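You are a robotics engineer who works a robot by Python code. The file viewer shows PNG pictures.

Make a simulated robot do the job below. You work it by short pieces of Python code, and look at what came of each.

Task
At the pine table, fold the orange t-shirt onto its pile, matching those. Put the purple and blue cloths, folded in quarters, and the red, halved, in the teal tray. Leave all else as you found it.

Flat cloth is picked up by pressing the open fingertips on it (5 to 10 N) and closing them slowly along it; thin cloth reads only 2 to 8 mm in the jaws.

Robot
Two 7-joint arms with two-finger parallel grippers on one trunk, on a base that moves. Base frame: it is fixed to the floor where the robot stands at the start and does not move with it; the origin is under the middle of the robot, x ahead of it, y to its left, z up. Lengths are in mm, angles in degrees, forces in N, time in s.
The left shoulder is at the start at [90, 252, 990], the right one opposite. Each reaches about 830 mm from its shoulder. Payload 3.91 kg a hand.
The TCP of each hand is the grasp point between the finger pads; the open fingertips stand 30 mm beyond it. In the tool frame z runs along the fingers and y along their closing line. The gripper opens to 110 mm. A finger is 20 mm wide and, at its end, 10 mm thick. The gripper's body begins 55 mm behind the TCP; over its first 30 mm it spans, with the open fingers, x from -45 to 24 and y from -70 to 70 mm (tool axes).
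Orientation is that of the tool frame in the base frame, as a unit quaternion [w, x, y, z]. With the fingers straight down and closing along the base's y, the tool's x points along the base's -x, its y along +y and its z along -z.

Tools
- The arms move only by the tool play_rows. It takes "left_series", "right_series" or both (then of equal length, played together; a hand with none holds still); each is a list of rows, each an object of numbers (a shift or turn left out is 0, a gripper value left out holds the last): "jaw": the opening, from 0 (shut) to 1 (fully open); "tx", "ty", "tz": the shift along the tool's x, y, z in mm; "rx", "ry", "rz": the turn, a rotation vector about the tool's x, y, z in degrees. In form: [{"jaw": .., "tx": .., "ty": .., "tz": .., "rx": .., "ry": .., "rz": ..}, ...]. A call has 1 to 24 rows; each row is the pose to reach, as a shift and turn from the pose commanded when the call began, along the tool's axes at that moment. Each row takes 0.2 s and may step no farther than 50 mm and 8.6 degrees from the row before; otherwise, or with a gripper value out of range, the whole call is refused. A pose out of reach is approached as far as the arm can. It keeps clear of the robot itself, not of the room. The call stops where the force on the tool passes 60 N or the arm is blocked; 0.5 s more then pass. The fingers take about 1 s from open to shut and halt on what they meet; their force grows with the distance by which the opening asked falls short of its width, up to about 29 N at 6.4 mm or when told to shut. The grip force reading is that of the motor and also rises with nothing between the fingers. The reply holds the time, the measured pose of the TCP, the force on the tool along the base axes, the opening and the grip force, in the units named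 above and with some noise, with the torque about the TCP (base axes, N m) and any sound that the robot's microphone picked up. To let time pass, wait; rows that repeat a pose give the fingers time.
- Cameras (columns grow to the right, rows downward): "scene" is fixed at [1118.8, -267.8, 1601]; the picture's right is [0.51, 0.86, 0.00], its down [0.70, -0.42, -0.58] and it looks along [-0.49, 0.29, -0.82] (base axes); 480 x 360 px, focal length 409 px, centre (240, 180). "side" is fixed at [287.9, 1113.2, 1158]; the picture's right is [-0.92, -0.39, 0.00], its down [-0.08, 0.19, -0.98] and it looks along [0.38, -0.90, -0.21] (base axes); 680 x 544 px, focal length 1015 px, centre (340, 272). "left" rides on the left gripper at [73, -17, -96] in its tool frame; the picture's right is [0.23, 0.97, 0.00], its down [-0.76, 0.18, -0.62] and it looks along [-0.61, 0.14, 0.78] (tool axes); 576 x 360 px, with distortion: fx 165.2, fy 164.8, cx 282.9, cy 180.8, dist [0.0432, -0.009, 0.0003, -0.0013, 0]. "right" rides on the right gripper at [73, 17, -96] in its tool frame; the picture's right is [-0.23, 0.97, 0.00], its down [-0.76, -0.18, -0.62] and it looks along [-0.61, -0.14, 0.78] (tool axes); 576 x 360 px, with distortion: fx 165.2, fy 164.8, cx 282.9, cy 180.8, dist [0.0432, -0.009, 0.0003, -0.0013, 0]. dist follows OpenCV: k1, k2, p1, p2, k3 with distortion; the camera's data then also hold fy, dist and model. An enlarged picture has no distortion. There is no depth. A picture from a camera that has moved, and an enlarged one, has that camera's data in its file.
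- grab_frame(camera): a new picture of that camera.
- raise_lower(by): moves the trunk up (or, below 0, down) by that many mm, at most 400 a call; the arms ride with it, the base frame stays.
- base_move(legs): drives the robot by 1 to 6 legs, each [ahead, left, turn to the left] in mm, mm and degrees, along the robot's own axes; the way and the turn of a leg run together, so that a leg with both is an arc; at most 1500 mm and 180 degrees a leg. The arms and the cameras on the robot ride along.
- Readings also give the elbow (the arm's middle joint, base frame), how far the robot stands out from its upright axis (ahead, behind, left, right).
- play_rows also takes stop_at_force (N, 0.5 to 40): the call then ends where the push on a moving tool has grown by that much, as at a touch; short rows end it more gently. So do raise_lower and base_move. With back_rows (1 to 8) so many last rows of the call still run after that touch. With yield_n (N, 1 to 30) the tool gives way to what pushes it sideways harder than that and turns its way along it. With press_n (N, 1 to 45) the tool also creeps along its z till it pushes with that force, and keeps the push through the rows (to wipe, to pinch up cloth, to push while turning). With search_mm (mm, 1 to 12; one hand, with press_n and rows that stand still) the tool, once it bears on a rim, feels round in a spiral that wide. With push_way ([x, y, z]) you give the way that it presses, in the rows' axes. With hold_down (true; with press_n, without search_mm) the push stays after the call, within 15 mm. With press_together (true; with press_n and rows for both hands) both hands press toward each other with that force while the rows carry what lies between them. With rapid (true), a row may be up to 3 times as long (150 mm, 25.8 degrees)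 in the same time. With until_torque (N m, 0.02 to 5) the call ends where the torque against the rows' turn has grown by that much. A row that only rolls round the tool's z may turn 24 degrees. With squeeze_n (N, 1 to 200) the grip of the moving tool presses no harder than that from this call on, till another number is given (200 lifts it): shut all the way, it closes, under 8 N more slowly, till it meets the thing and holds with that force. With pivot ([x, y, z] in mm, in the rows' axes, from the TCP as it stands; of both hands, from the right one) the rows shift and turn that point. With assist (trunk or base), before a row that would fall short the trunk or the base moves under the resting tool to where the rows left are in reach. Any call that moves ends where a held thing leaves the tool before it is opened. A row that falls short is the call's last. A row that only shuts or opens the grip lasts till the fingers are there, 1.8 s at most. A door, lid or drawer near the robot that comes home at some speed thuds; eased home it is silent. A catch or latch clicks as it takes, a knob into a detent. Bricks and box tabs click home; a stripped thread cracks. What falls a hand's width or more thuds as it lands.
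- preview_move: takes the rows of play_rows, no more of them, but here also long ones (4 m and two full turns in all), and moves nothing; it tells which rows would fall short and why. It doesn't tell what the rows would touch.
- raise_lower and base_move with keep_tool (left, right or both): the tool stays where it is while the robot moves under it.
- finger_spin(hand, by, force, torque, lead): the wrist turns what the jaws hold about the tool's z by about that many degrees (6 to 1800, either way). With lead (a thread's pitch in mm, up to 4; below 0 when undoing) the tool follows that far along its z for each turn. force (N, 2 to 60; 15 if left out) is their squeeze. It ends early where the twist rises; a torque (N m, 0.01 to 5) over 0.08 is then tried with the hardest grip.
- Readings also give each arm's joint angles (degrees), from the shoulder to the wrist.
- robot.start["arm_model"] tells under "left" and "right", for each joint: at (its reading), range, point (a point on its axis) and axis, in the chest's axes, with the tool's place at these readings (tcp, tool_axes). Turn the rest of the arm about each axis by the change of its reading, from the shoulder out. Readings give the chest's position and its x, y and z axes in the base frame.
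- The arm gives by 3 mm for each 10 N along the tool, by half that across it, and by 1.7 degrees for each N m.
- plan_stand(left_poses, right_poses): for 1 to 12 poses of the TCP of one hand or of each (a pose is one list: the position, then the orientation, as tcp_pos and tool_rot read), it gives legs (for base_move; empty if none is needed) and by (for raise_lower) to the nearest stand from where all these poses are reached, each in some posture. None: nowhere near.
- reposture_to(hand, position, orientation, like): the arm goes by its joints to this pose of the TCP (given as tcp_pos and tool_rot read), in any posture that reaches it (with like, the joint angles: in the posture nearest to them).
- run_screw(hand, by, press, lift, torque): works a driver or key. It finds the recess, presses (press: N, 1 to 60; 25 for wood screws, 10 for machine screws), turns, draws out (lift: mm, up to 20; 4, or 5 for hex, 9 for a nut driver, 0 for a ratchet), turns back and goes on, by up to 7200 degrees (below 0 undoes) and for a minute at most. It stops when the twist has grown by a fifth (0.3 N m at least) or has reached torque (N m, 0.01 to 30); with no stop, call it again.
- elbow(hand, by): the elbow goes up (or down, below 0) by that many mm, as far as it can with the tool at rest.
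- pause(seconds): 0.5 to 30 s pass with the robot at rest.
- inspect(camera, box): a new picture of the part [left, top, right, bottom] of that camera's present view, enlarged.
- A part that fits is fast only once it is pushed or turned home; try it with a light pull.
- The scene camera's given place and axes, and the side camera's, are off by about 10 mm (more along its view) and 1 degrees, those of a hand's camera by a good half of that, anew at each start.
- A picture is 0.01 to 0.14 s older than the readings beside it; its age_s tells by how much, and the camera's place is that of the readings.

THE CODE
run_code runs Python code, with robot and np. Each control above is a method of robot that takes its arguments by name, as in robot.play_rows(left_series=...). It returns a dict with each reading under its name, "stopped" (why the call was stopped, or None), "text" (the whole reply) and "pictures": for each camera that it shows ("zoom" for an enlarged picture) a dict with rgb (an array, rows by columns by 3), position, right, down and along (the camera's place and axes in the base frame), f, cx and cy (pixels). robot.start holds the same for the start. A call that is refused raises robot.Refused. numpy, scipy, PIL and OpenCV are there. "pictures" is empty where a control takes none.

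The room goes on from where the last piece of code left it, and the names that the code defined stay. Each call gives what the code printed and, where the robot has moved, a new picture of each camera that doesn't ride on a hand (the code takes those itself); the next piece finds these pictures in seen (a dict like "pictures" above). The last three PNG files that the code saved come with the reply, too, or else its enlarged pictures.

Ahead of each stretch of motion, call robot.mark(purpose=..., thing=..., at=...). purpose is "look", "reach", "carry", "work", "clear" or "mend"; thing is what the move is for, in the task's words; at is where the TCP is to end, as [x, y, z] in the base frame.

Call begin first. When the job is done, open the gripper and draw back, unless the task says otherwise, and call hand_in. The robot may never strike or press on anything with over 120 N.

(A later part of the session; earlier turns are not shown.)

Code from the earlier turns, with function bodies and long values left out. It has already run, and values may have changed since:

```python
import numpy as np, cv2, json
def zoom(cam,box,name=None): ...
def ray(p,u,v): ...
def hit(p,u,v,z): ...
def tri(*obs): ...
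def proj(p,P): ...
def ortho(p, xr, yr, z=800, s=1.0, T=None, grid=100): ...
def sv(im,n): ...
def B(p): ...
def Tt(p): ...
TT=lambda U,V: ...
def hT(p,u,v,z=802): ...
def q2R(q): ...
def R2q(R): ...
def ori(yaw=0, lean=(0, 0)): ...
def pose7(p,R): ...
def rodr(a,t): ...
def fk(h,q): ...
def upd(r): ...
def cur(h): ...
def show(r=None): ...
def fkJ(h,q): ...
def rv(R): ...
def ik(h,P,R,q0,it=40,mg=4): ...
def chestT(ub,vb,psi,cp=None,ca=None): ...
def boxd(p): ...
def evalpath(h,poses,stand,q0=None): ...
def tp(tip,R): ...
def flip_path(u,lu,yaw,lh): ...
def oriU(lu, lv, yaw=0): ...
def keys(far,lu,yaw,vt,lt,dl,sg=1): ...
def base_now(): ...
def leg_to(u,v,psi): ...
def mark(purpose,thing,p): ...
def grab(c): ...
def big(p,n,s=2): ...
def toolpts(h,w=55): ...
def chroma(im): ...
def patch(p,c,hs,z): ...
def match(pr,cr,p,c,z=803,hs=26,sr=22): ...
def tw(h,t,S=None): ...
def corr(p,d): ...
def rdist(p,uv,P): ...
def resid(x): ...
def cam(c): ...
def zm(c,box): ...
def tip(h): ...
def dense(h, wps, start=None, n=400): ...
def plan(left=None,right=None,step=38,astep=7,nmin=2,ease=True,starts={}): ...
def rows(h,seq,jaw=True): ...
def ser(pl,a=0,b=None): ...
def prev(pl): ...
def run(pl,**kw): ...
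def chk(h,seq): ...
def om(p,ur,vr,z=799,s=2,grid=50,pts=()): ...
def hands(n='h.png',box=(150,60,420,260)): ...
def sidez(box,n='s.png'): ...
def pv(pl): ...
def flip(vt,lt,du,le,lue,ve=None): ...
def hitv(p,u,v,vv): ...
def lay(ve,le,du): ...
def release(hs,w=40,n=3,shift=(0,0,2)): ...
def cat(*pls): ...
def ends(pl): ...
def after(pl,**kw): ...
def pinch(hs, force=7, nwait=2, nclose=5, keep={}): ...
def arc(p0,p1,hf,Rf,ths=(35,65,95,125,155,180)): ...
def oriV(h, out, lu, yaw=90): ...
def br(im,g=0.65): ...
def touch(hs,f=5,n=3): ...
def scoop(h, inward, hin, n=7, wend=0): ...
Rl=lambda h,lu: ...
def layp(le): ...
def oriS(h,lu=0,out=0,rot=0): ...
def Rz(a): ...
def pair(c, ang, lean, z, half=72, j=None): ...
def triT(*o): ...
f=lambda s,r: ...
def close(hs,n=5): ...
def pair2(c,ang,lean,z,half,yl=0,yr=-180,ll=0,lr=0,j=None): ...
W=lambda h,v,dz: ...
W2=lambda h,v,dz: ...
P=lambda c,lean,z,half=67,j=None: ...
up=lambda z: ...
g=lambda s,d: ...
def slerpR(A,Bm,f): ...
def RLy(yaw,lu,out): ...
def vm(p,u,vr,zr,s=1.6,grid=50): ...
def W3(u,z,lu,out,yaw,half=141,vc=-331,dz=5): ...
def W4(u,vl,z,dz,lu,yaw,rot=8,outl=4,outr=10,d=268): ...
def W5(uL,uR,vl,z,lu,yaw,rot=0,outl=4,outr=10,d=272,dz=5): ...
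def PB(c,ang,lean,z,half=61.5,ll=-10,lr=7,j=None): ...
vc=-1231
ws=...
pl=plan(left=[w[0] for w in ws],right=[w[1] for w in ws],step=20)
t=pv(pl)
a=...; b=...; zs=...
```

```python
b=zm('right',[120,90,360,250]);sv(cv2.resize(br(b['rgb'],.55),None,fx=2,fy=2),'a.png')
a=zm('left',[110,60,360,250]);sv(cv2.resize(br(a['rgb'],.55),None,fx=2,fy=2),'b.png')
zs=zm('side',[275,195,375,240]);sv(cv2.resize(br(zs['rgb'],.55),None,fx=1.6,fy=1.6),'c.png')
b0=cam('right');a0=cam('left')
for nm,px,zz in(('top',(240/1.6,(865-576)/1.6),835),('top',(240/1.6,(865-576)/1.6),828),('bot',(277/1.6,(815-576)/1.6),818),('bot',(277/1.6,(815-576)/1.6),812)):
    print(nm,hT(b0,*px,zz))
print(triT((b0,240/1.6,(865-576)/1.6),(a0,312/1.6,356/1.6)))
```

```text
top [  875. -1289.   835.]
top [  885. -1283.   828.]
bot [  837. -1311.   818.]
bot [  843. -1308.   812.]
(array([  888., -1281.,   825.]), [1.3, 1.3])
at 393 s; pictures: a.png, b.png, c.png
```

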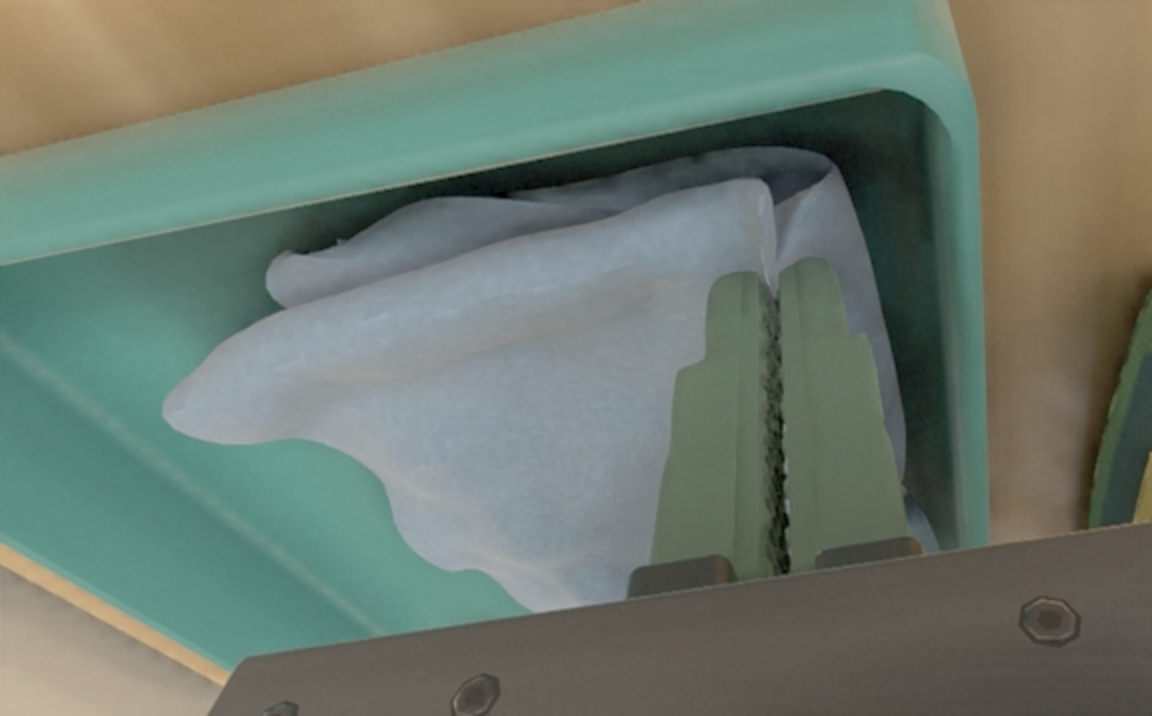

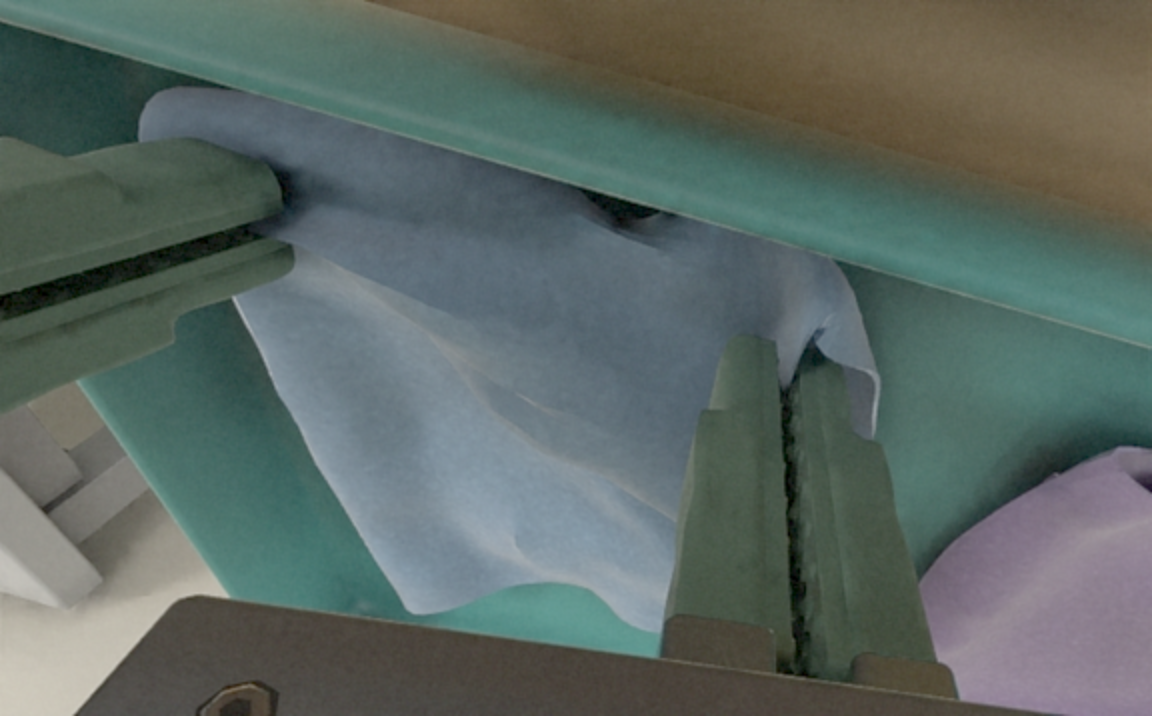

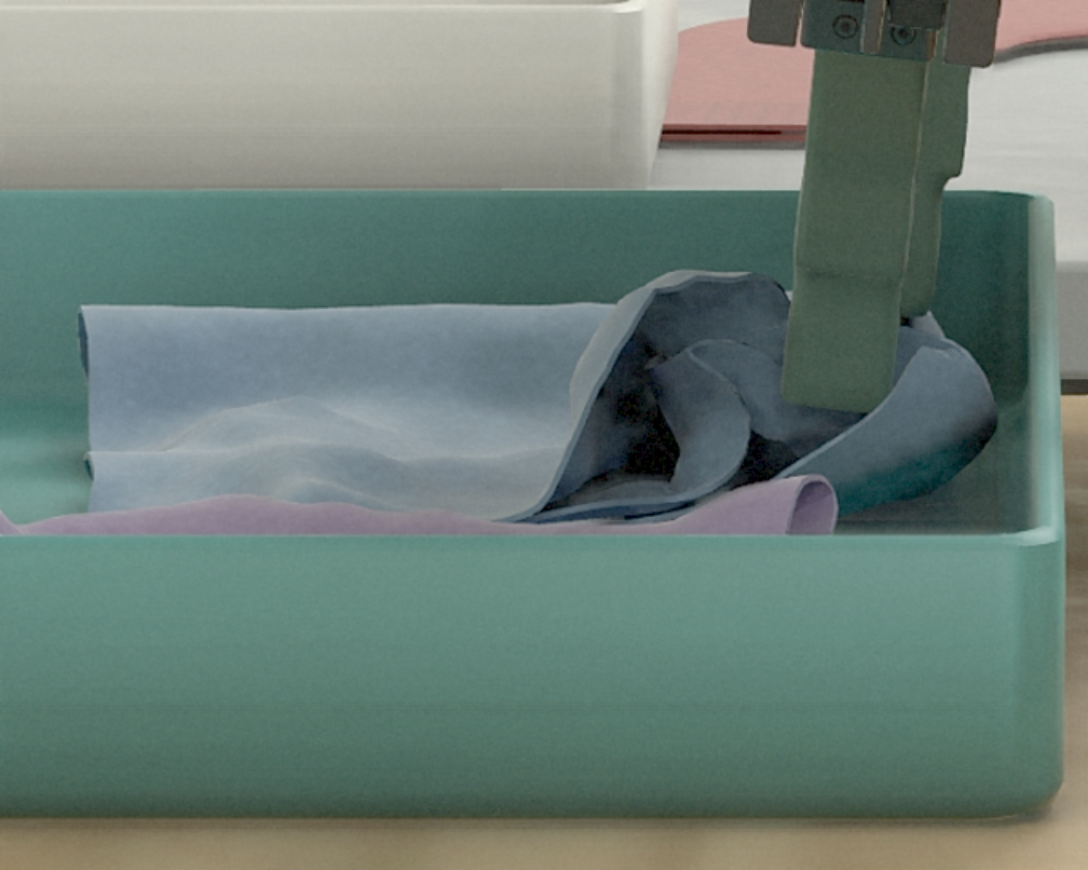

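```python
ws=[PB((712,vc),90,0,838),PB((703,vc),90,6,842)]
pl=plan(left=[w[0] for w in ws],right=[w[1] for w in ws],step=8,astep=4)
t=pv(pl);print(t)
if 'every row' in t[1]:
    mark('carry','blue cloth',pl['right'][-1][0])
    run(pl);show()
    b=zm('right',[120,90,360,250]);sv(cv2.resize(br(b['rgb'],.55),None,fx=2,fy=2),'a.png')
    a=zm('left',[110,60,360,250]);sv(cv2.resize(br(a['rgb'],.55),None,fx=2,fy=2),'b.png')
    zs=zm('side',[275,195,375,240]);sv(cv2.resize(br(zs['rgb'],.55),None,fx=1.6,fy=1.6),'c.png')
```

```text
(5, 'every row is in reach')
left tcp [  707.3 -1164.6   870.9] tip [  704.2 -1169.7   841.5] z [-0.1  -0.17 -0.98] y [-0.02  0.99 -0.17] F [ 1.2 -0.9  0.1] w 2.6 g 28.9 q [92.7, 1.4, -92.6, 81.5, -99.3, 75.9, -99.3]
right tcp [  705.6 -1296.7   876.1] tip [  702.5 -1293.1   846.5] z [-0.1   0.12 -0.99] y [-0.99  0.    0.1 ] F [-0.  -0.1  0.6] w 2.4 g 9.3 q [85.4, 52.7, -82.3, 111.1, -99.5, 81.3, 147.6]
base [  284. -1066.] hd 0.1 t 394.1 chest [  316. -1065.  1203.]
at 394 s; pictures: scene, side, a.png, b.png, c.png
```

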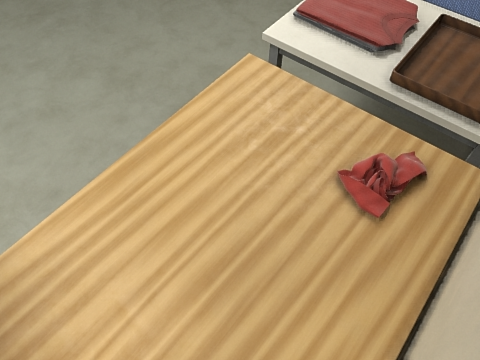

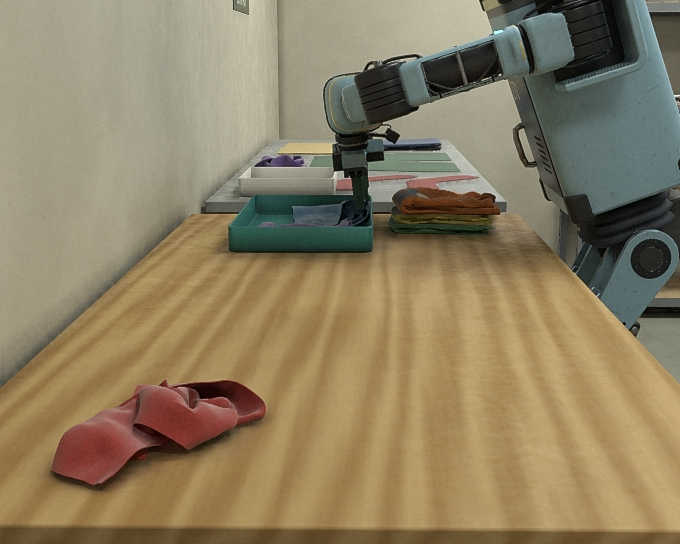

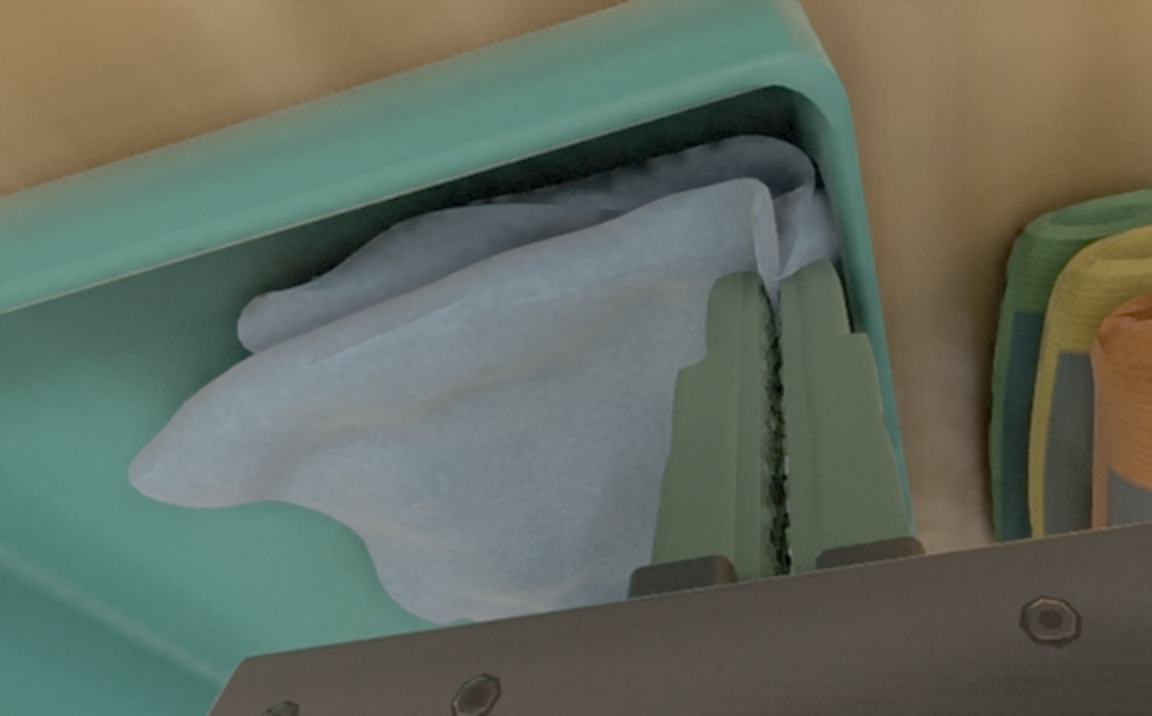

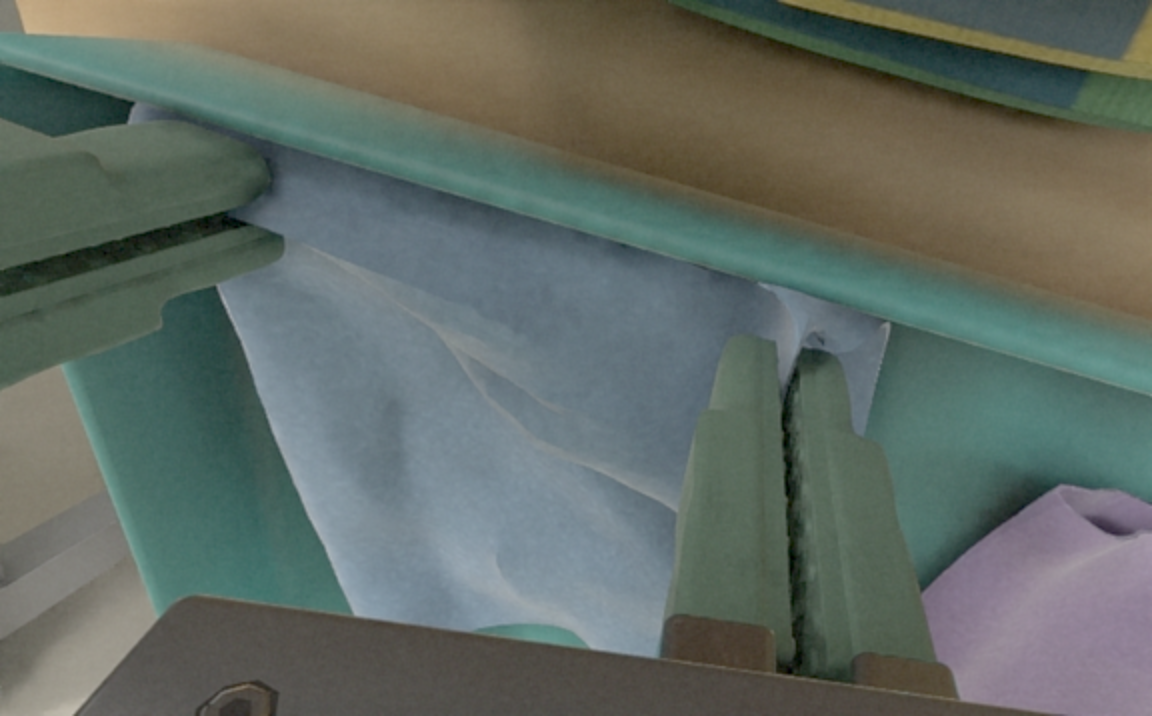

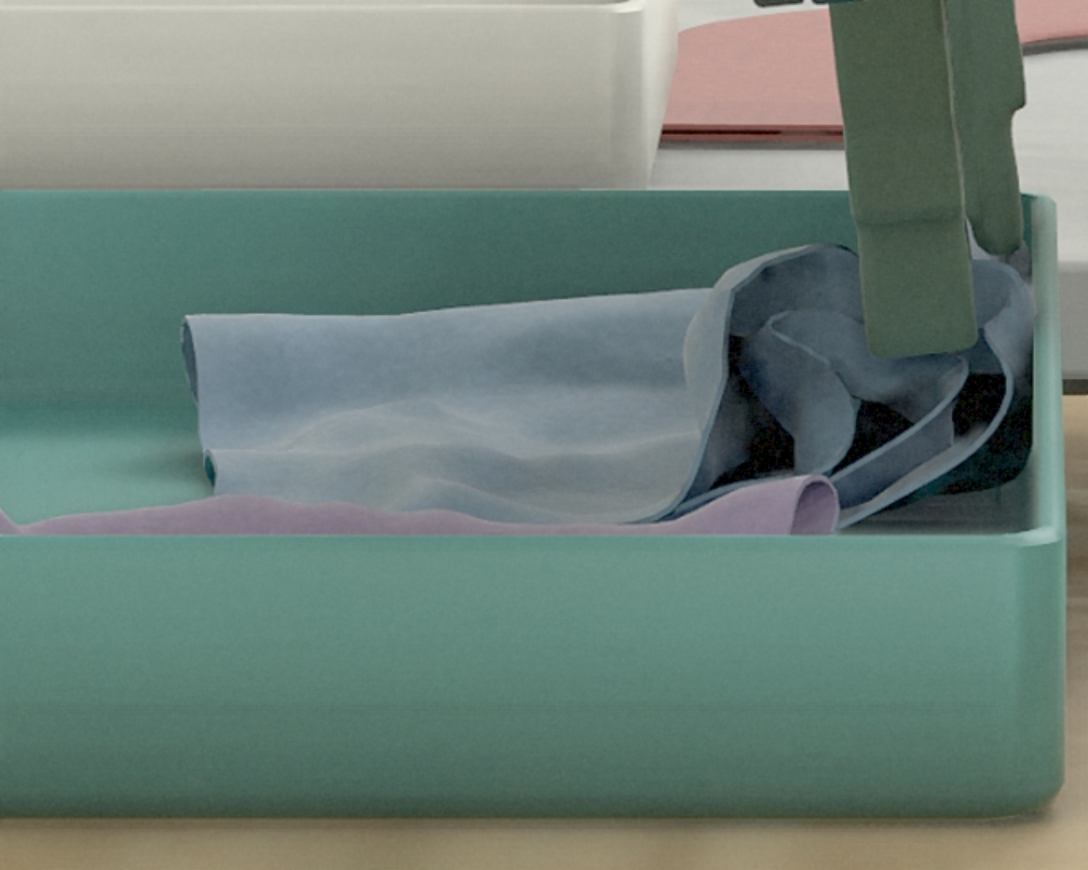

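```python
print('top',hT(b,130/2,475/2,825),'bot',hT(b,240/2,325/2,815),hT(b,240/2,325/2,812))
sv(om(cam('right'),(660,960),(-1360,-1080),z=818,s=3,grid=20),'a.png')
```

```text
top [  867. -1280.   825.] bot [  822. -1306.   815.] [  824. -1304.   812.]
at 394 s; pictures: a.png
```

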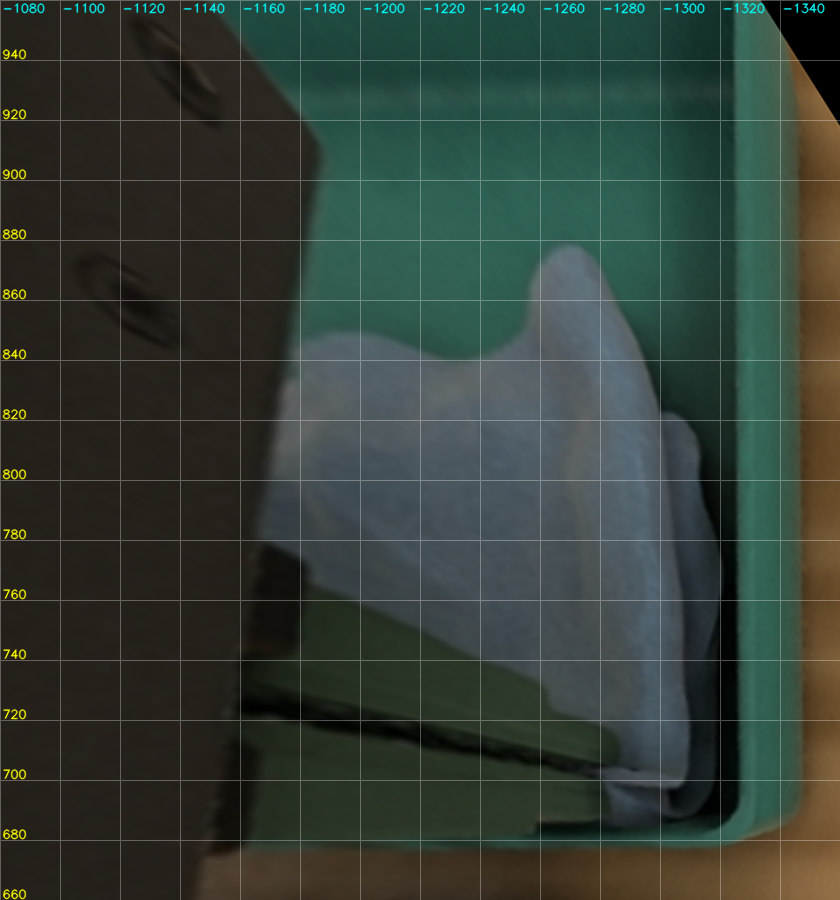

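```python
ws=[PB((705,vc),90,4,825,j=0),PB((711,vc),90,3,826,j=14),PB((714,vc),90,0,850,j=20),PB((720,vc+6),90,-4,935,half=72,j=26)]
pl=plan(left=[w[0] for w in ws],right=[w[1] for w in ws],step=16,astep=4)
print([( (r[0]+30*r[1][:,2]).round().tolist(),round(r[2])) for r in pl['right']])
t=pv(pl);print(t)
```

```text
[([703.0, -1293.0, 839.0], 0), ([709.0, -1292.0, 830.0], 9), ([713.0, -1292.0, 842.0], 18), ([714.0, -1293.0, 857.0], 20), ([716.0, -1293.0, 873.0], 22), ([717.0, -1294.0, 888.0], 23), ([718.0, -1295.0, 903.0], 24), ([719.0, -1296.0, 918.0], 25), ([719.0, -1297.0, 932.0], 26), ([720.0, -1297.0, 940.0], 26)]
(10, 'every row is in reach')
at 394 s; pictures: scene, side
```

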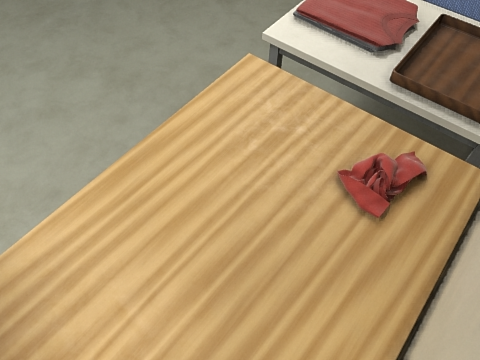

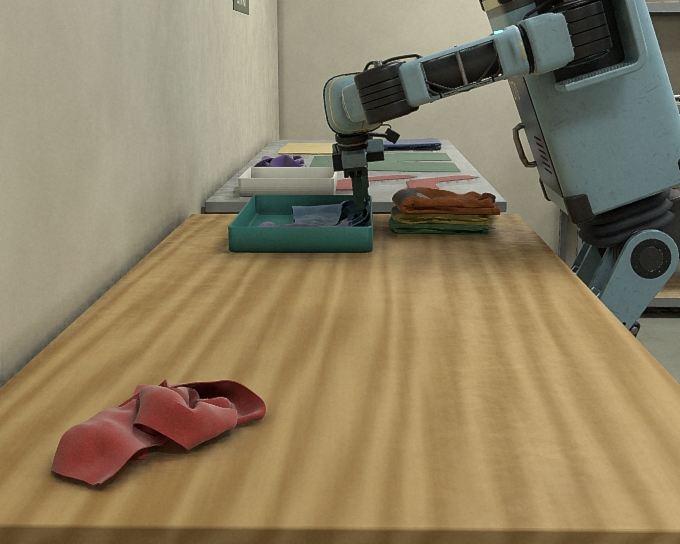

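```python
def LR(ws): return dict(left=[w[0] for w in ws],right=[w[1] for w in ws])
pl=plan(**LR([PB((705,vc),90,4,825,j=0)]),step=10,ease=False)
pl=after(pl,**LR([PB((711,vc),90,3,825,j=15)]),step=4,ease=False,nmin=3)
pl=after(pl,**LR([PB((713,vc),90,1,850,j=20),PB((735,vc+10),90,-6,960,half=76,j=28)]),step=22)
t=pv(pl);print(t)
if 'every row' in t[1]:
    mark('clear','blue cloth',pl['right'][-1][0])
    run(pl);show()
    a=cam('left');b=cam('right');sv(cv2.resize(np.vstack([br(a['rgb'],.7),br(b['rgb'],.7)]),None,fx=1.6,fy=1.6),'a.png')
    zs=zm('side',[255,185,385,255]);sv(cv2.resize(br(zs['rgb'],.55),None,fx=1.6,fy=1.6),'c.png')
    sv(np.hstack([br(om(b,(660,960),(-1360,-1080),z=822,s=3,grid=20),.7),br(om(a,(660,960),(-1360,-1080),z=818,s=3,grid=20),.7)]),'b.png')
```

```text
(13, 'every row is in reach')
left tcp [  730.9 -1139.1   989.3] tip [  734.1 -1144.4   959.9] z [ 0.1  -0.18 -0.98] y [ 0.01  0.98 -0.18] F [ 0.1 -0.6  0.3] w 27.2 g 0.2 q [105.2, 7.5, -87.5, 95.2, -100.5, 81.9, -92.6]
right tcp [  731.8 -1300.4   994.8] tip [  734.9 -1296.7   965.2] z [ 0.1   0.12 -0.99] y [-0.99 -0.   -0.1 ] F [-0.8 -0.3  0.4] w 27.6 g 0.0 q [96.3, 56.3, -75.3, 119.0, -97.1, 87.3, 150.9]
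base [  284. -1066.] hd 0.1 t 397.2 chest [  316. -1065.  1201.]
at 397 s; pictures: scene, side, a.png, c.png, b.png
```

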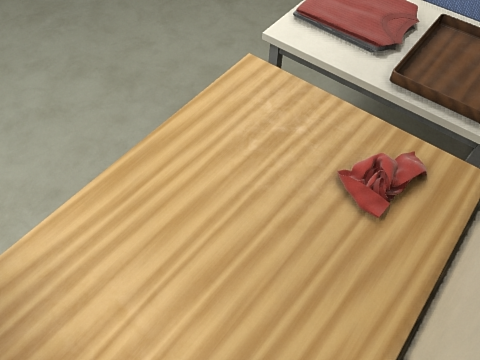

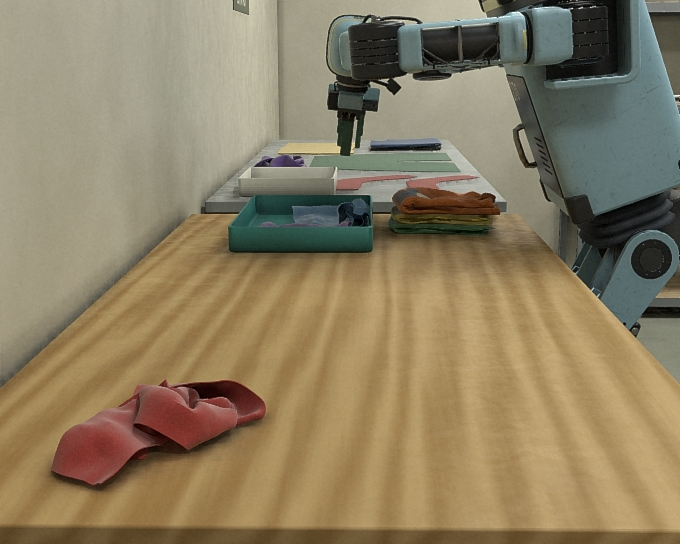

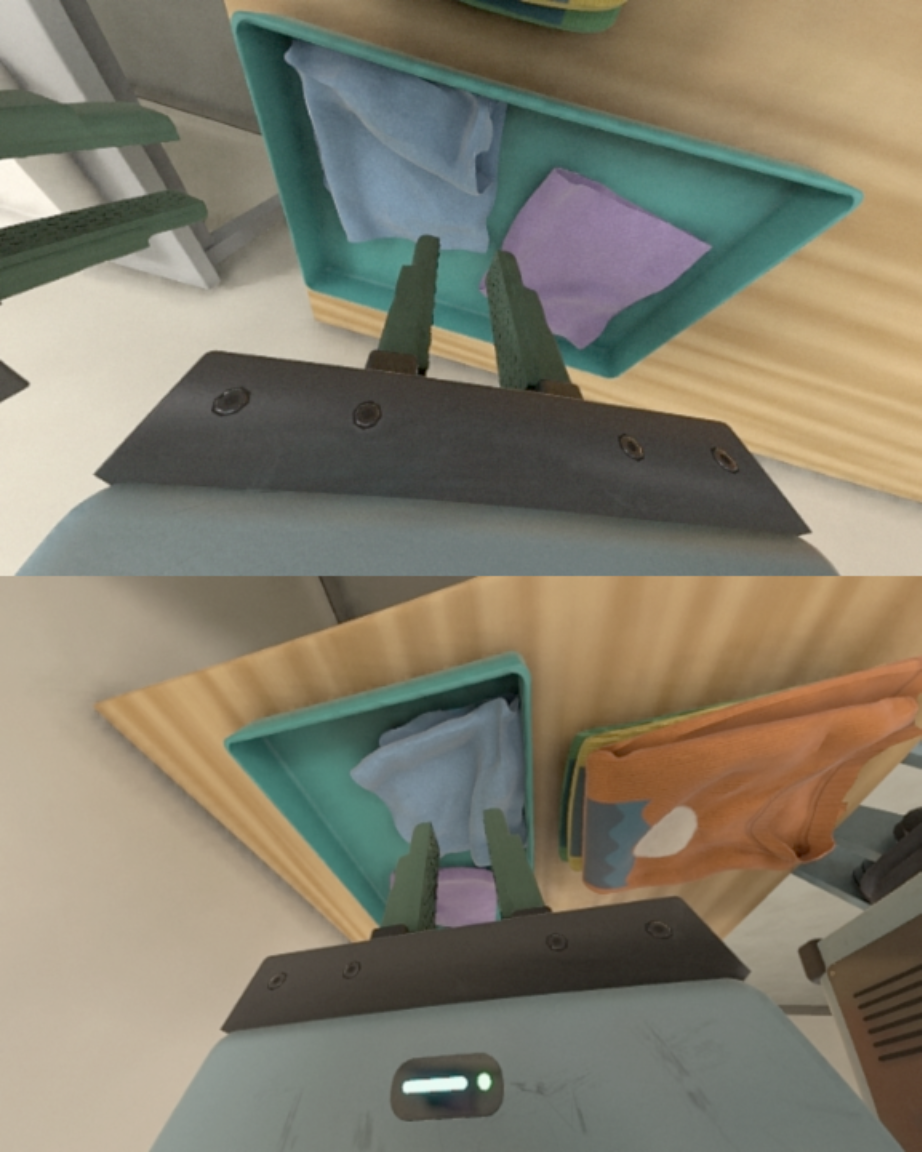

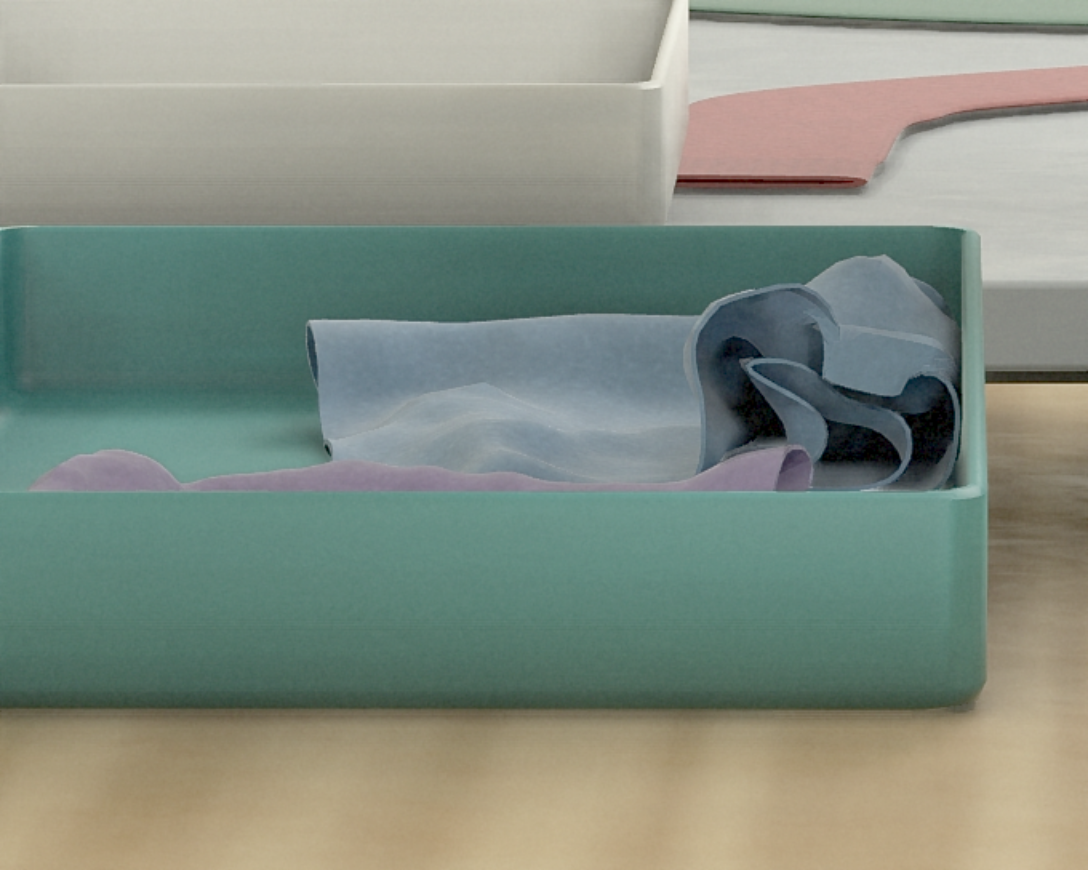

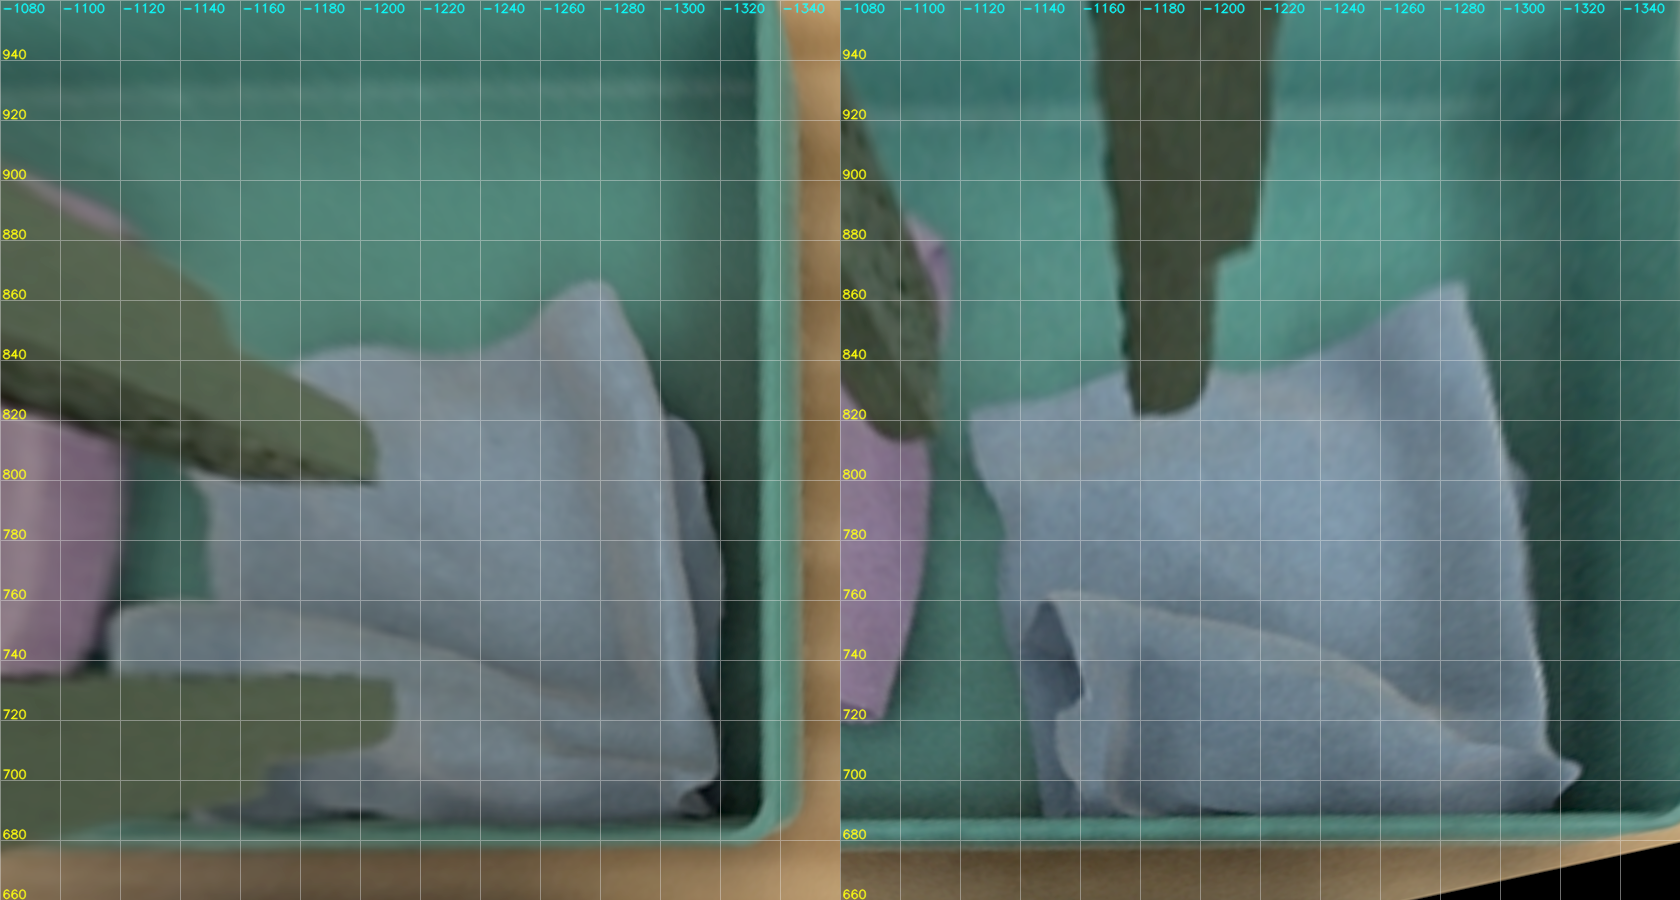

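```python
Rp=oriU(3,-2,0)
pl=plan(left=[((775,-1180,885),oriU(4,-6,0),44),((793,-1200,826),Rp,48)],right=[((715,-1330,985),cur('right')[1],None),((700,-1350,1000),oriU(6,8,-262),None)],step=30)
t=pv(pl);print(t)
```

```text
(7, 'every row is in reach')
at 397 s; pictures: scene, side
```

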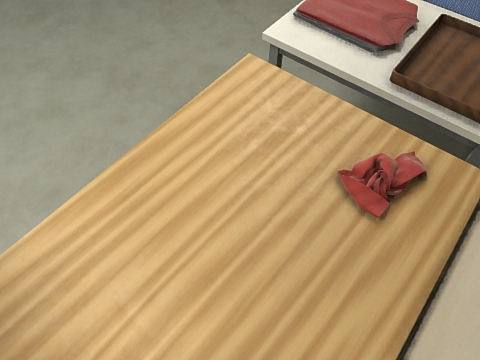

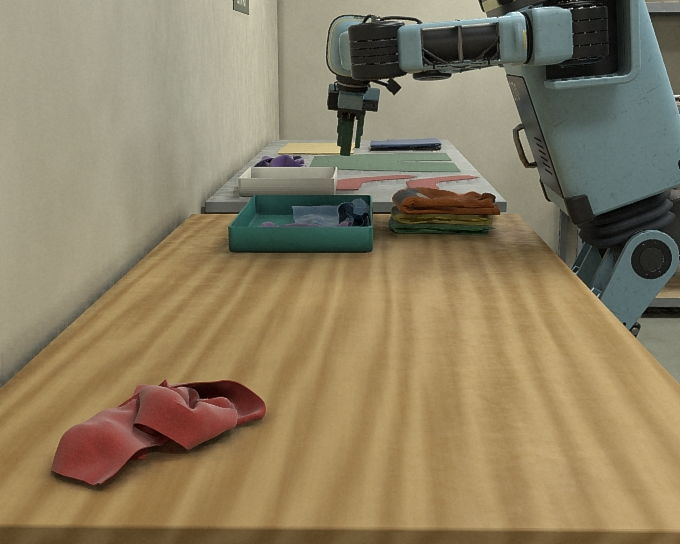

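```python
z=zm('scene',[328,140,436,226]);sv(cv2.resize(br(z['rgb'],.75),None,fx=2.4,fy=2.4,interpolation=cv2.INTER_CUBIC),'a.png')
zs=zm('side',[40,360,280,500]);sv(cv2.resize(br(zs['rgb'],.65),None,fx=1.7,fy=1.7,interpolation=cv2.INTER_CUBIC),'b.png')
sv(br(om(z,(740,1000),(-130,190),z=815,s=3.5,grid=20),.75),'c.png')
zR,zsR=z,zs
```

```text
at 397 s; pictures: a.png, b.png, c.png
```

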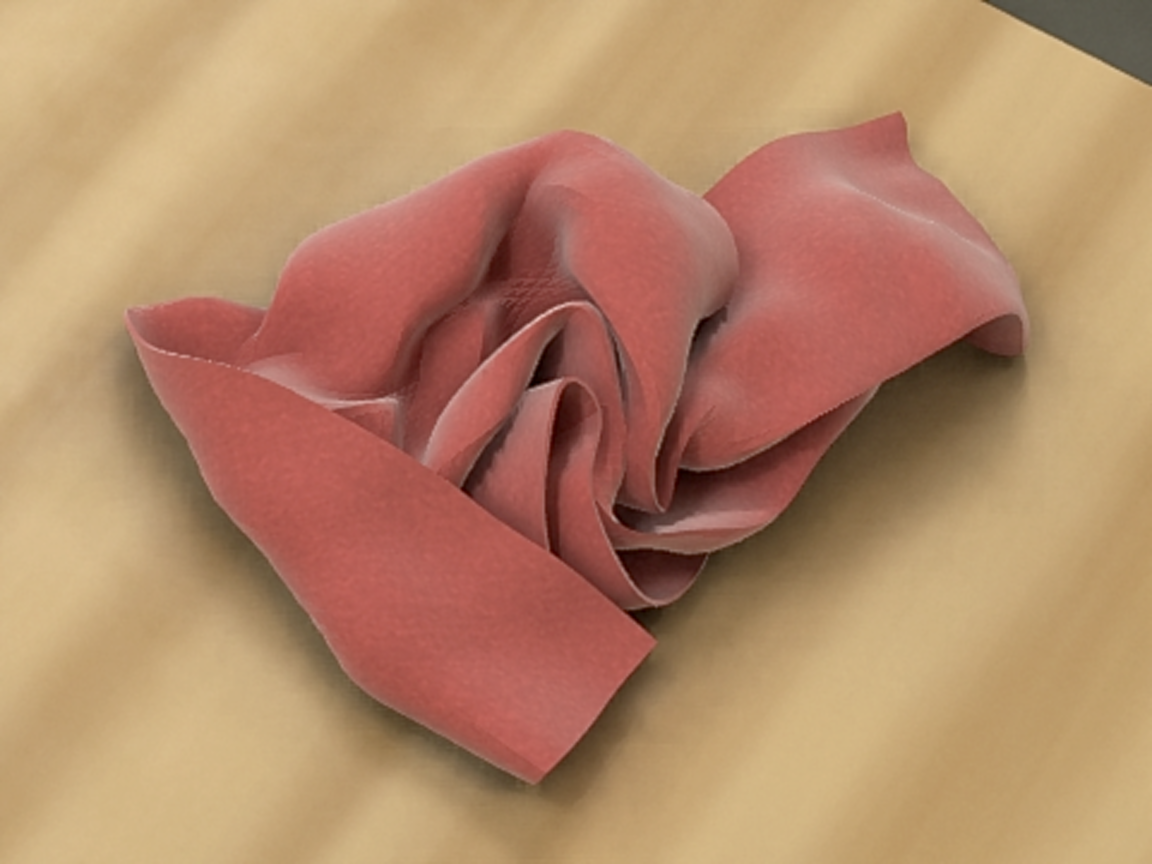

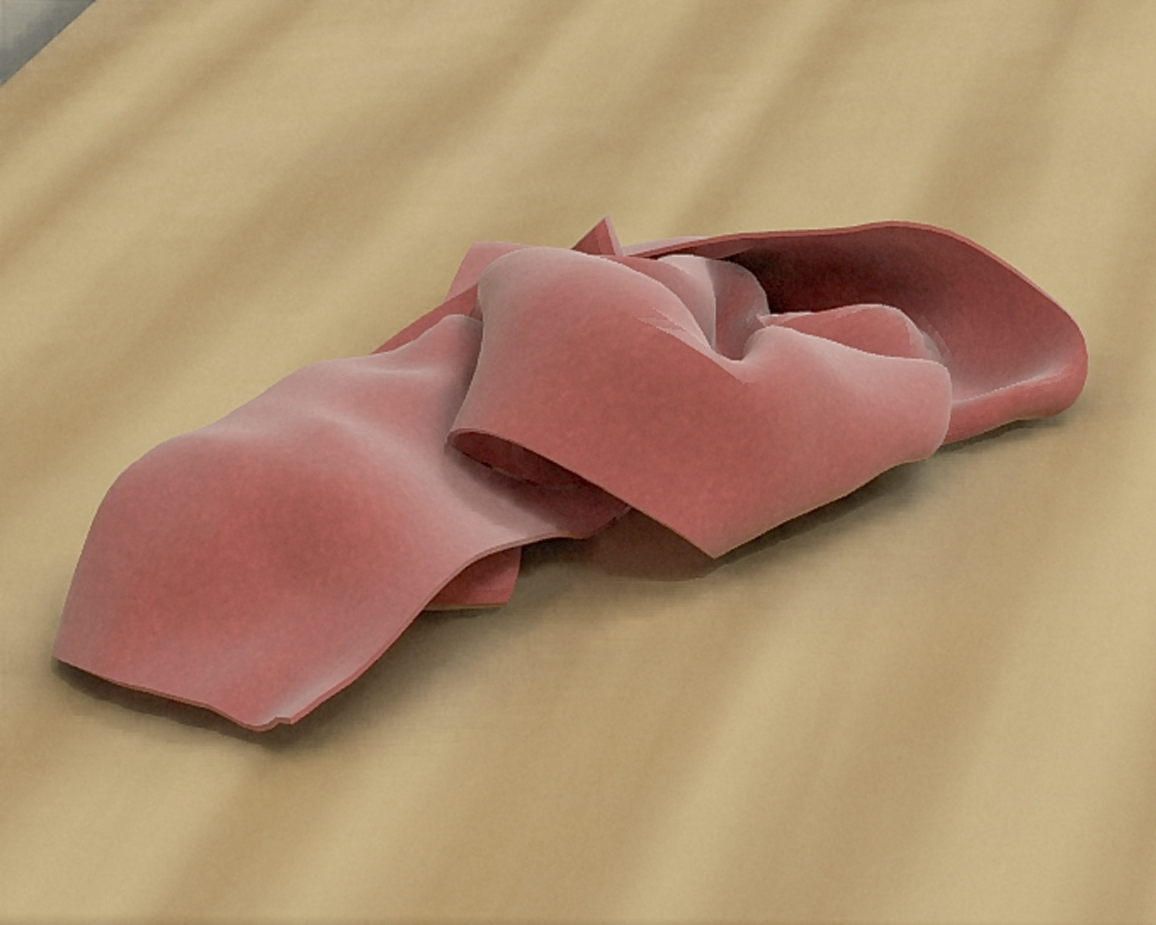

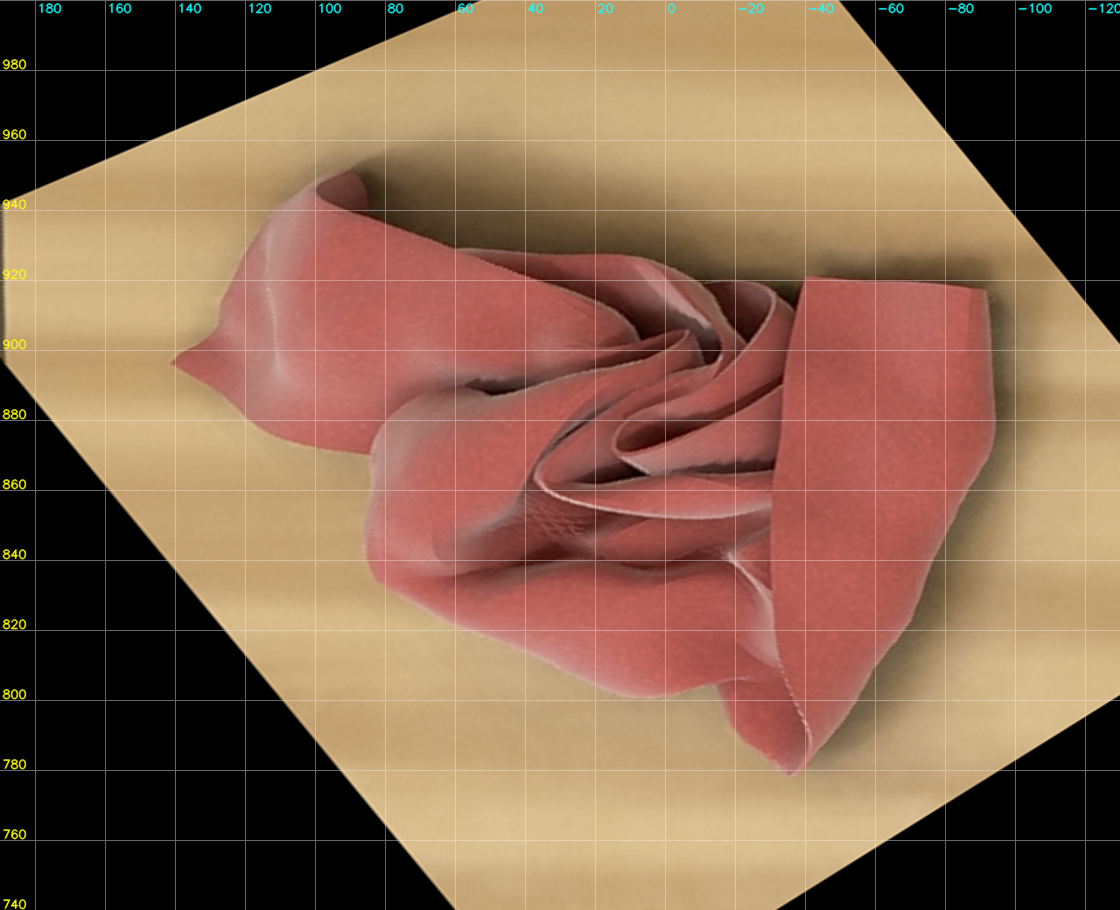

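```python
pl=plan(left=[((775,-1180,885),oriU(4,-6,0),44),((793,-1200,826),Rp,48)],right=[((728,-1335,985),oriU(6,7,-245),None),((722,-1365,1000),oriU(6,8,-215),None)],step=26,astep=8)
t=pv(pl);print(t)
if 'every row' in t[1]:
    mark('reach','blue cloth',pl['left'][-1][0])
    run(pl);touch(['left'],3,4)
    a=zm('left',[130,40,450,260]);sv(cv2.resize(br(a['rgb'],.55),None,fx=2,fy=2),'a.png')
    zs=zm('side',[255,175,385,255]);sv(cv2.resize(br(zs['rgb'],.55),None,fx=1.6,fy=1.6),'c.png')
```

```text
(9, 'every row is in reach')
left tcp [  791.4 -1198.9   851.8] tip [  793.  -1199.9   821.9] z [ 0.05 -0.03 -1.  ] y [ 0.    1.   -0.03] F [ 0.  -0.5  0.3] w 48.0 g 0.0 q [94.2, -15.0, -96.2, 49.8, -102.8, 75.8, -112.9]
right tcp [  719.3 -1369.   1029.4] tip [  722.5 -1364.9   999.9] z [ 0.11  0.14 -0.98] y [-0.57 -0.8  -0.17] F [-0.9  0.1  0.5] w 27.6 g 0.1 q [98.5, 67.7, -72.5, 119.8, -90.3, 88.0, 86.8]
base [  284. -1066.] hd 0.1 t 400.8 chest [  316. -1066.  1203.]
at 401 s; pictures: scene, side, a.png, c.png
```

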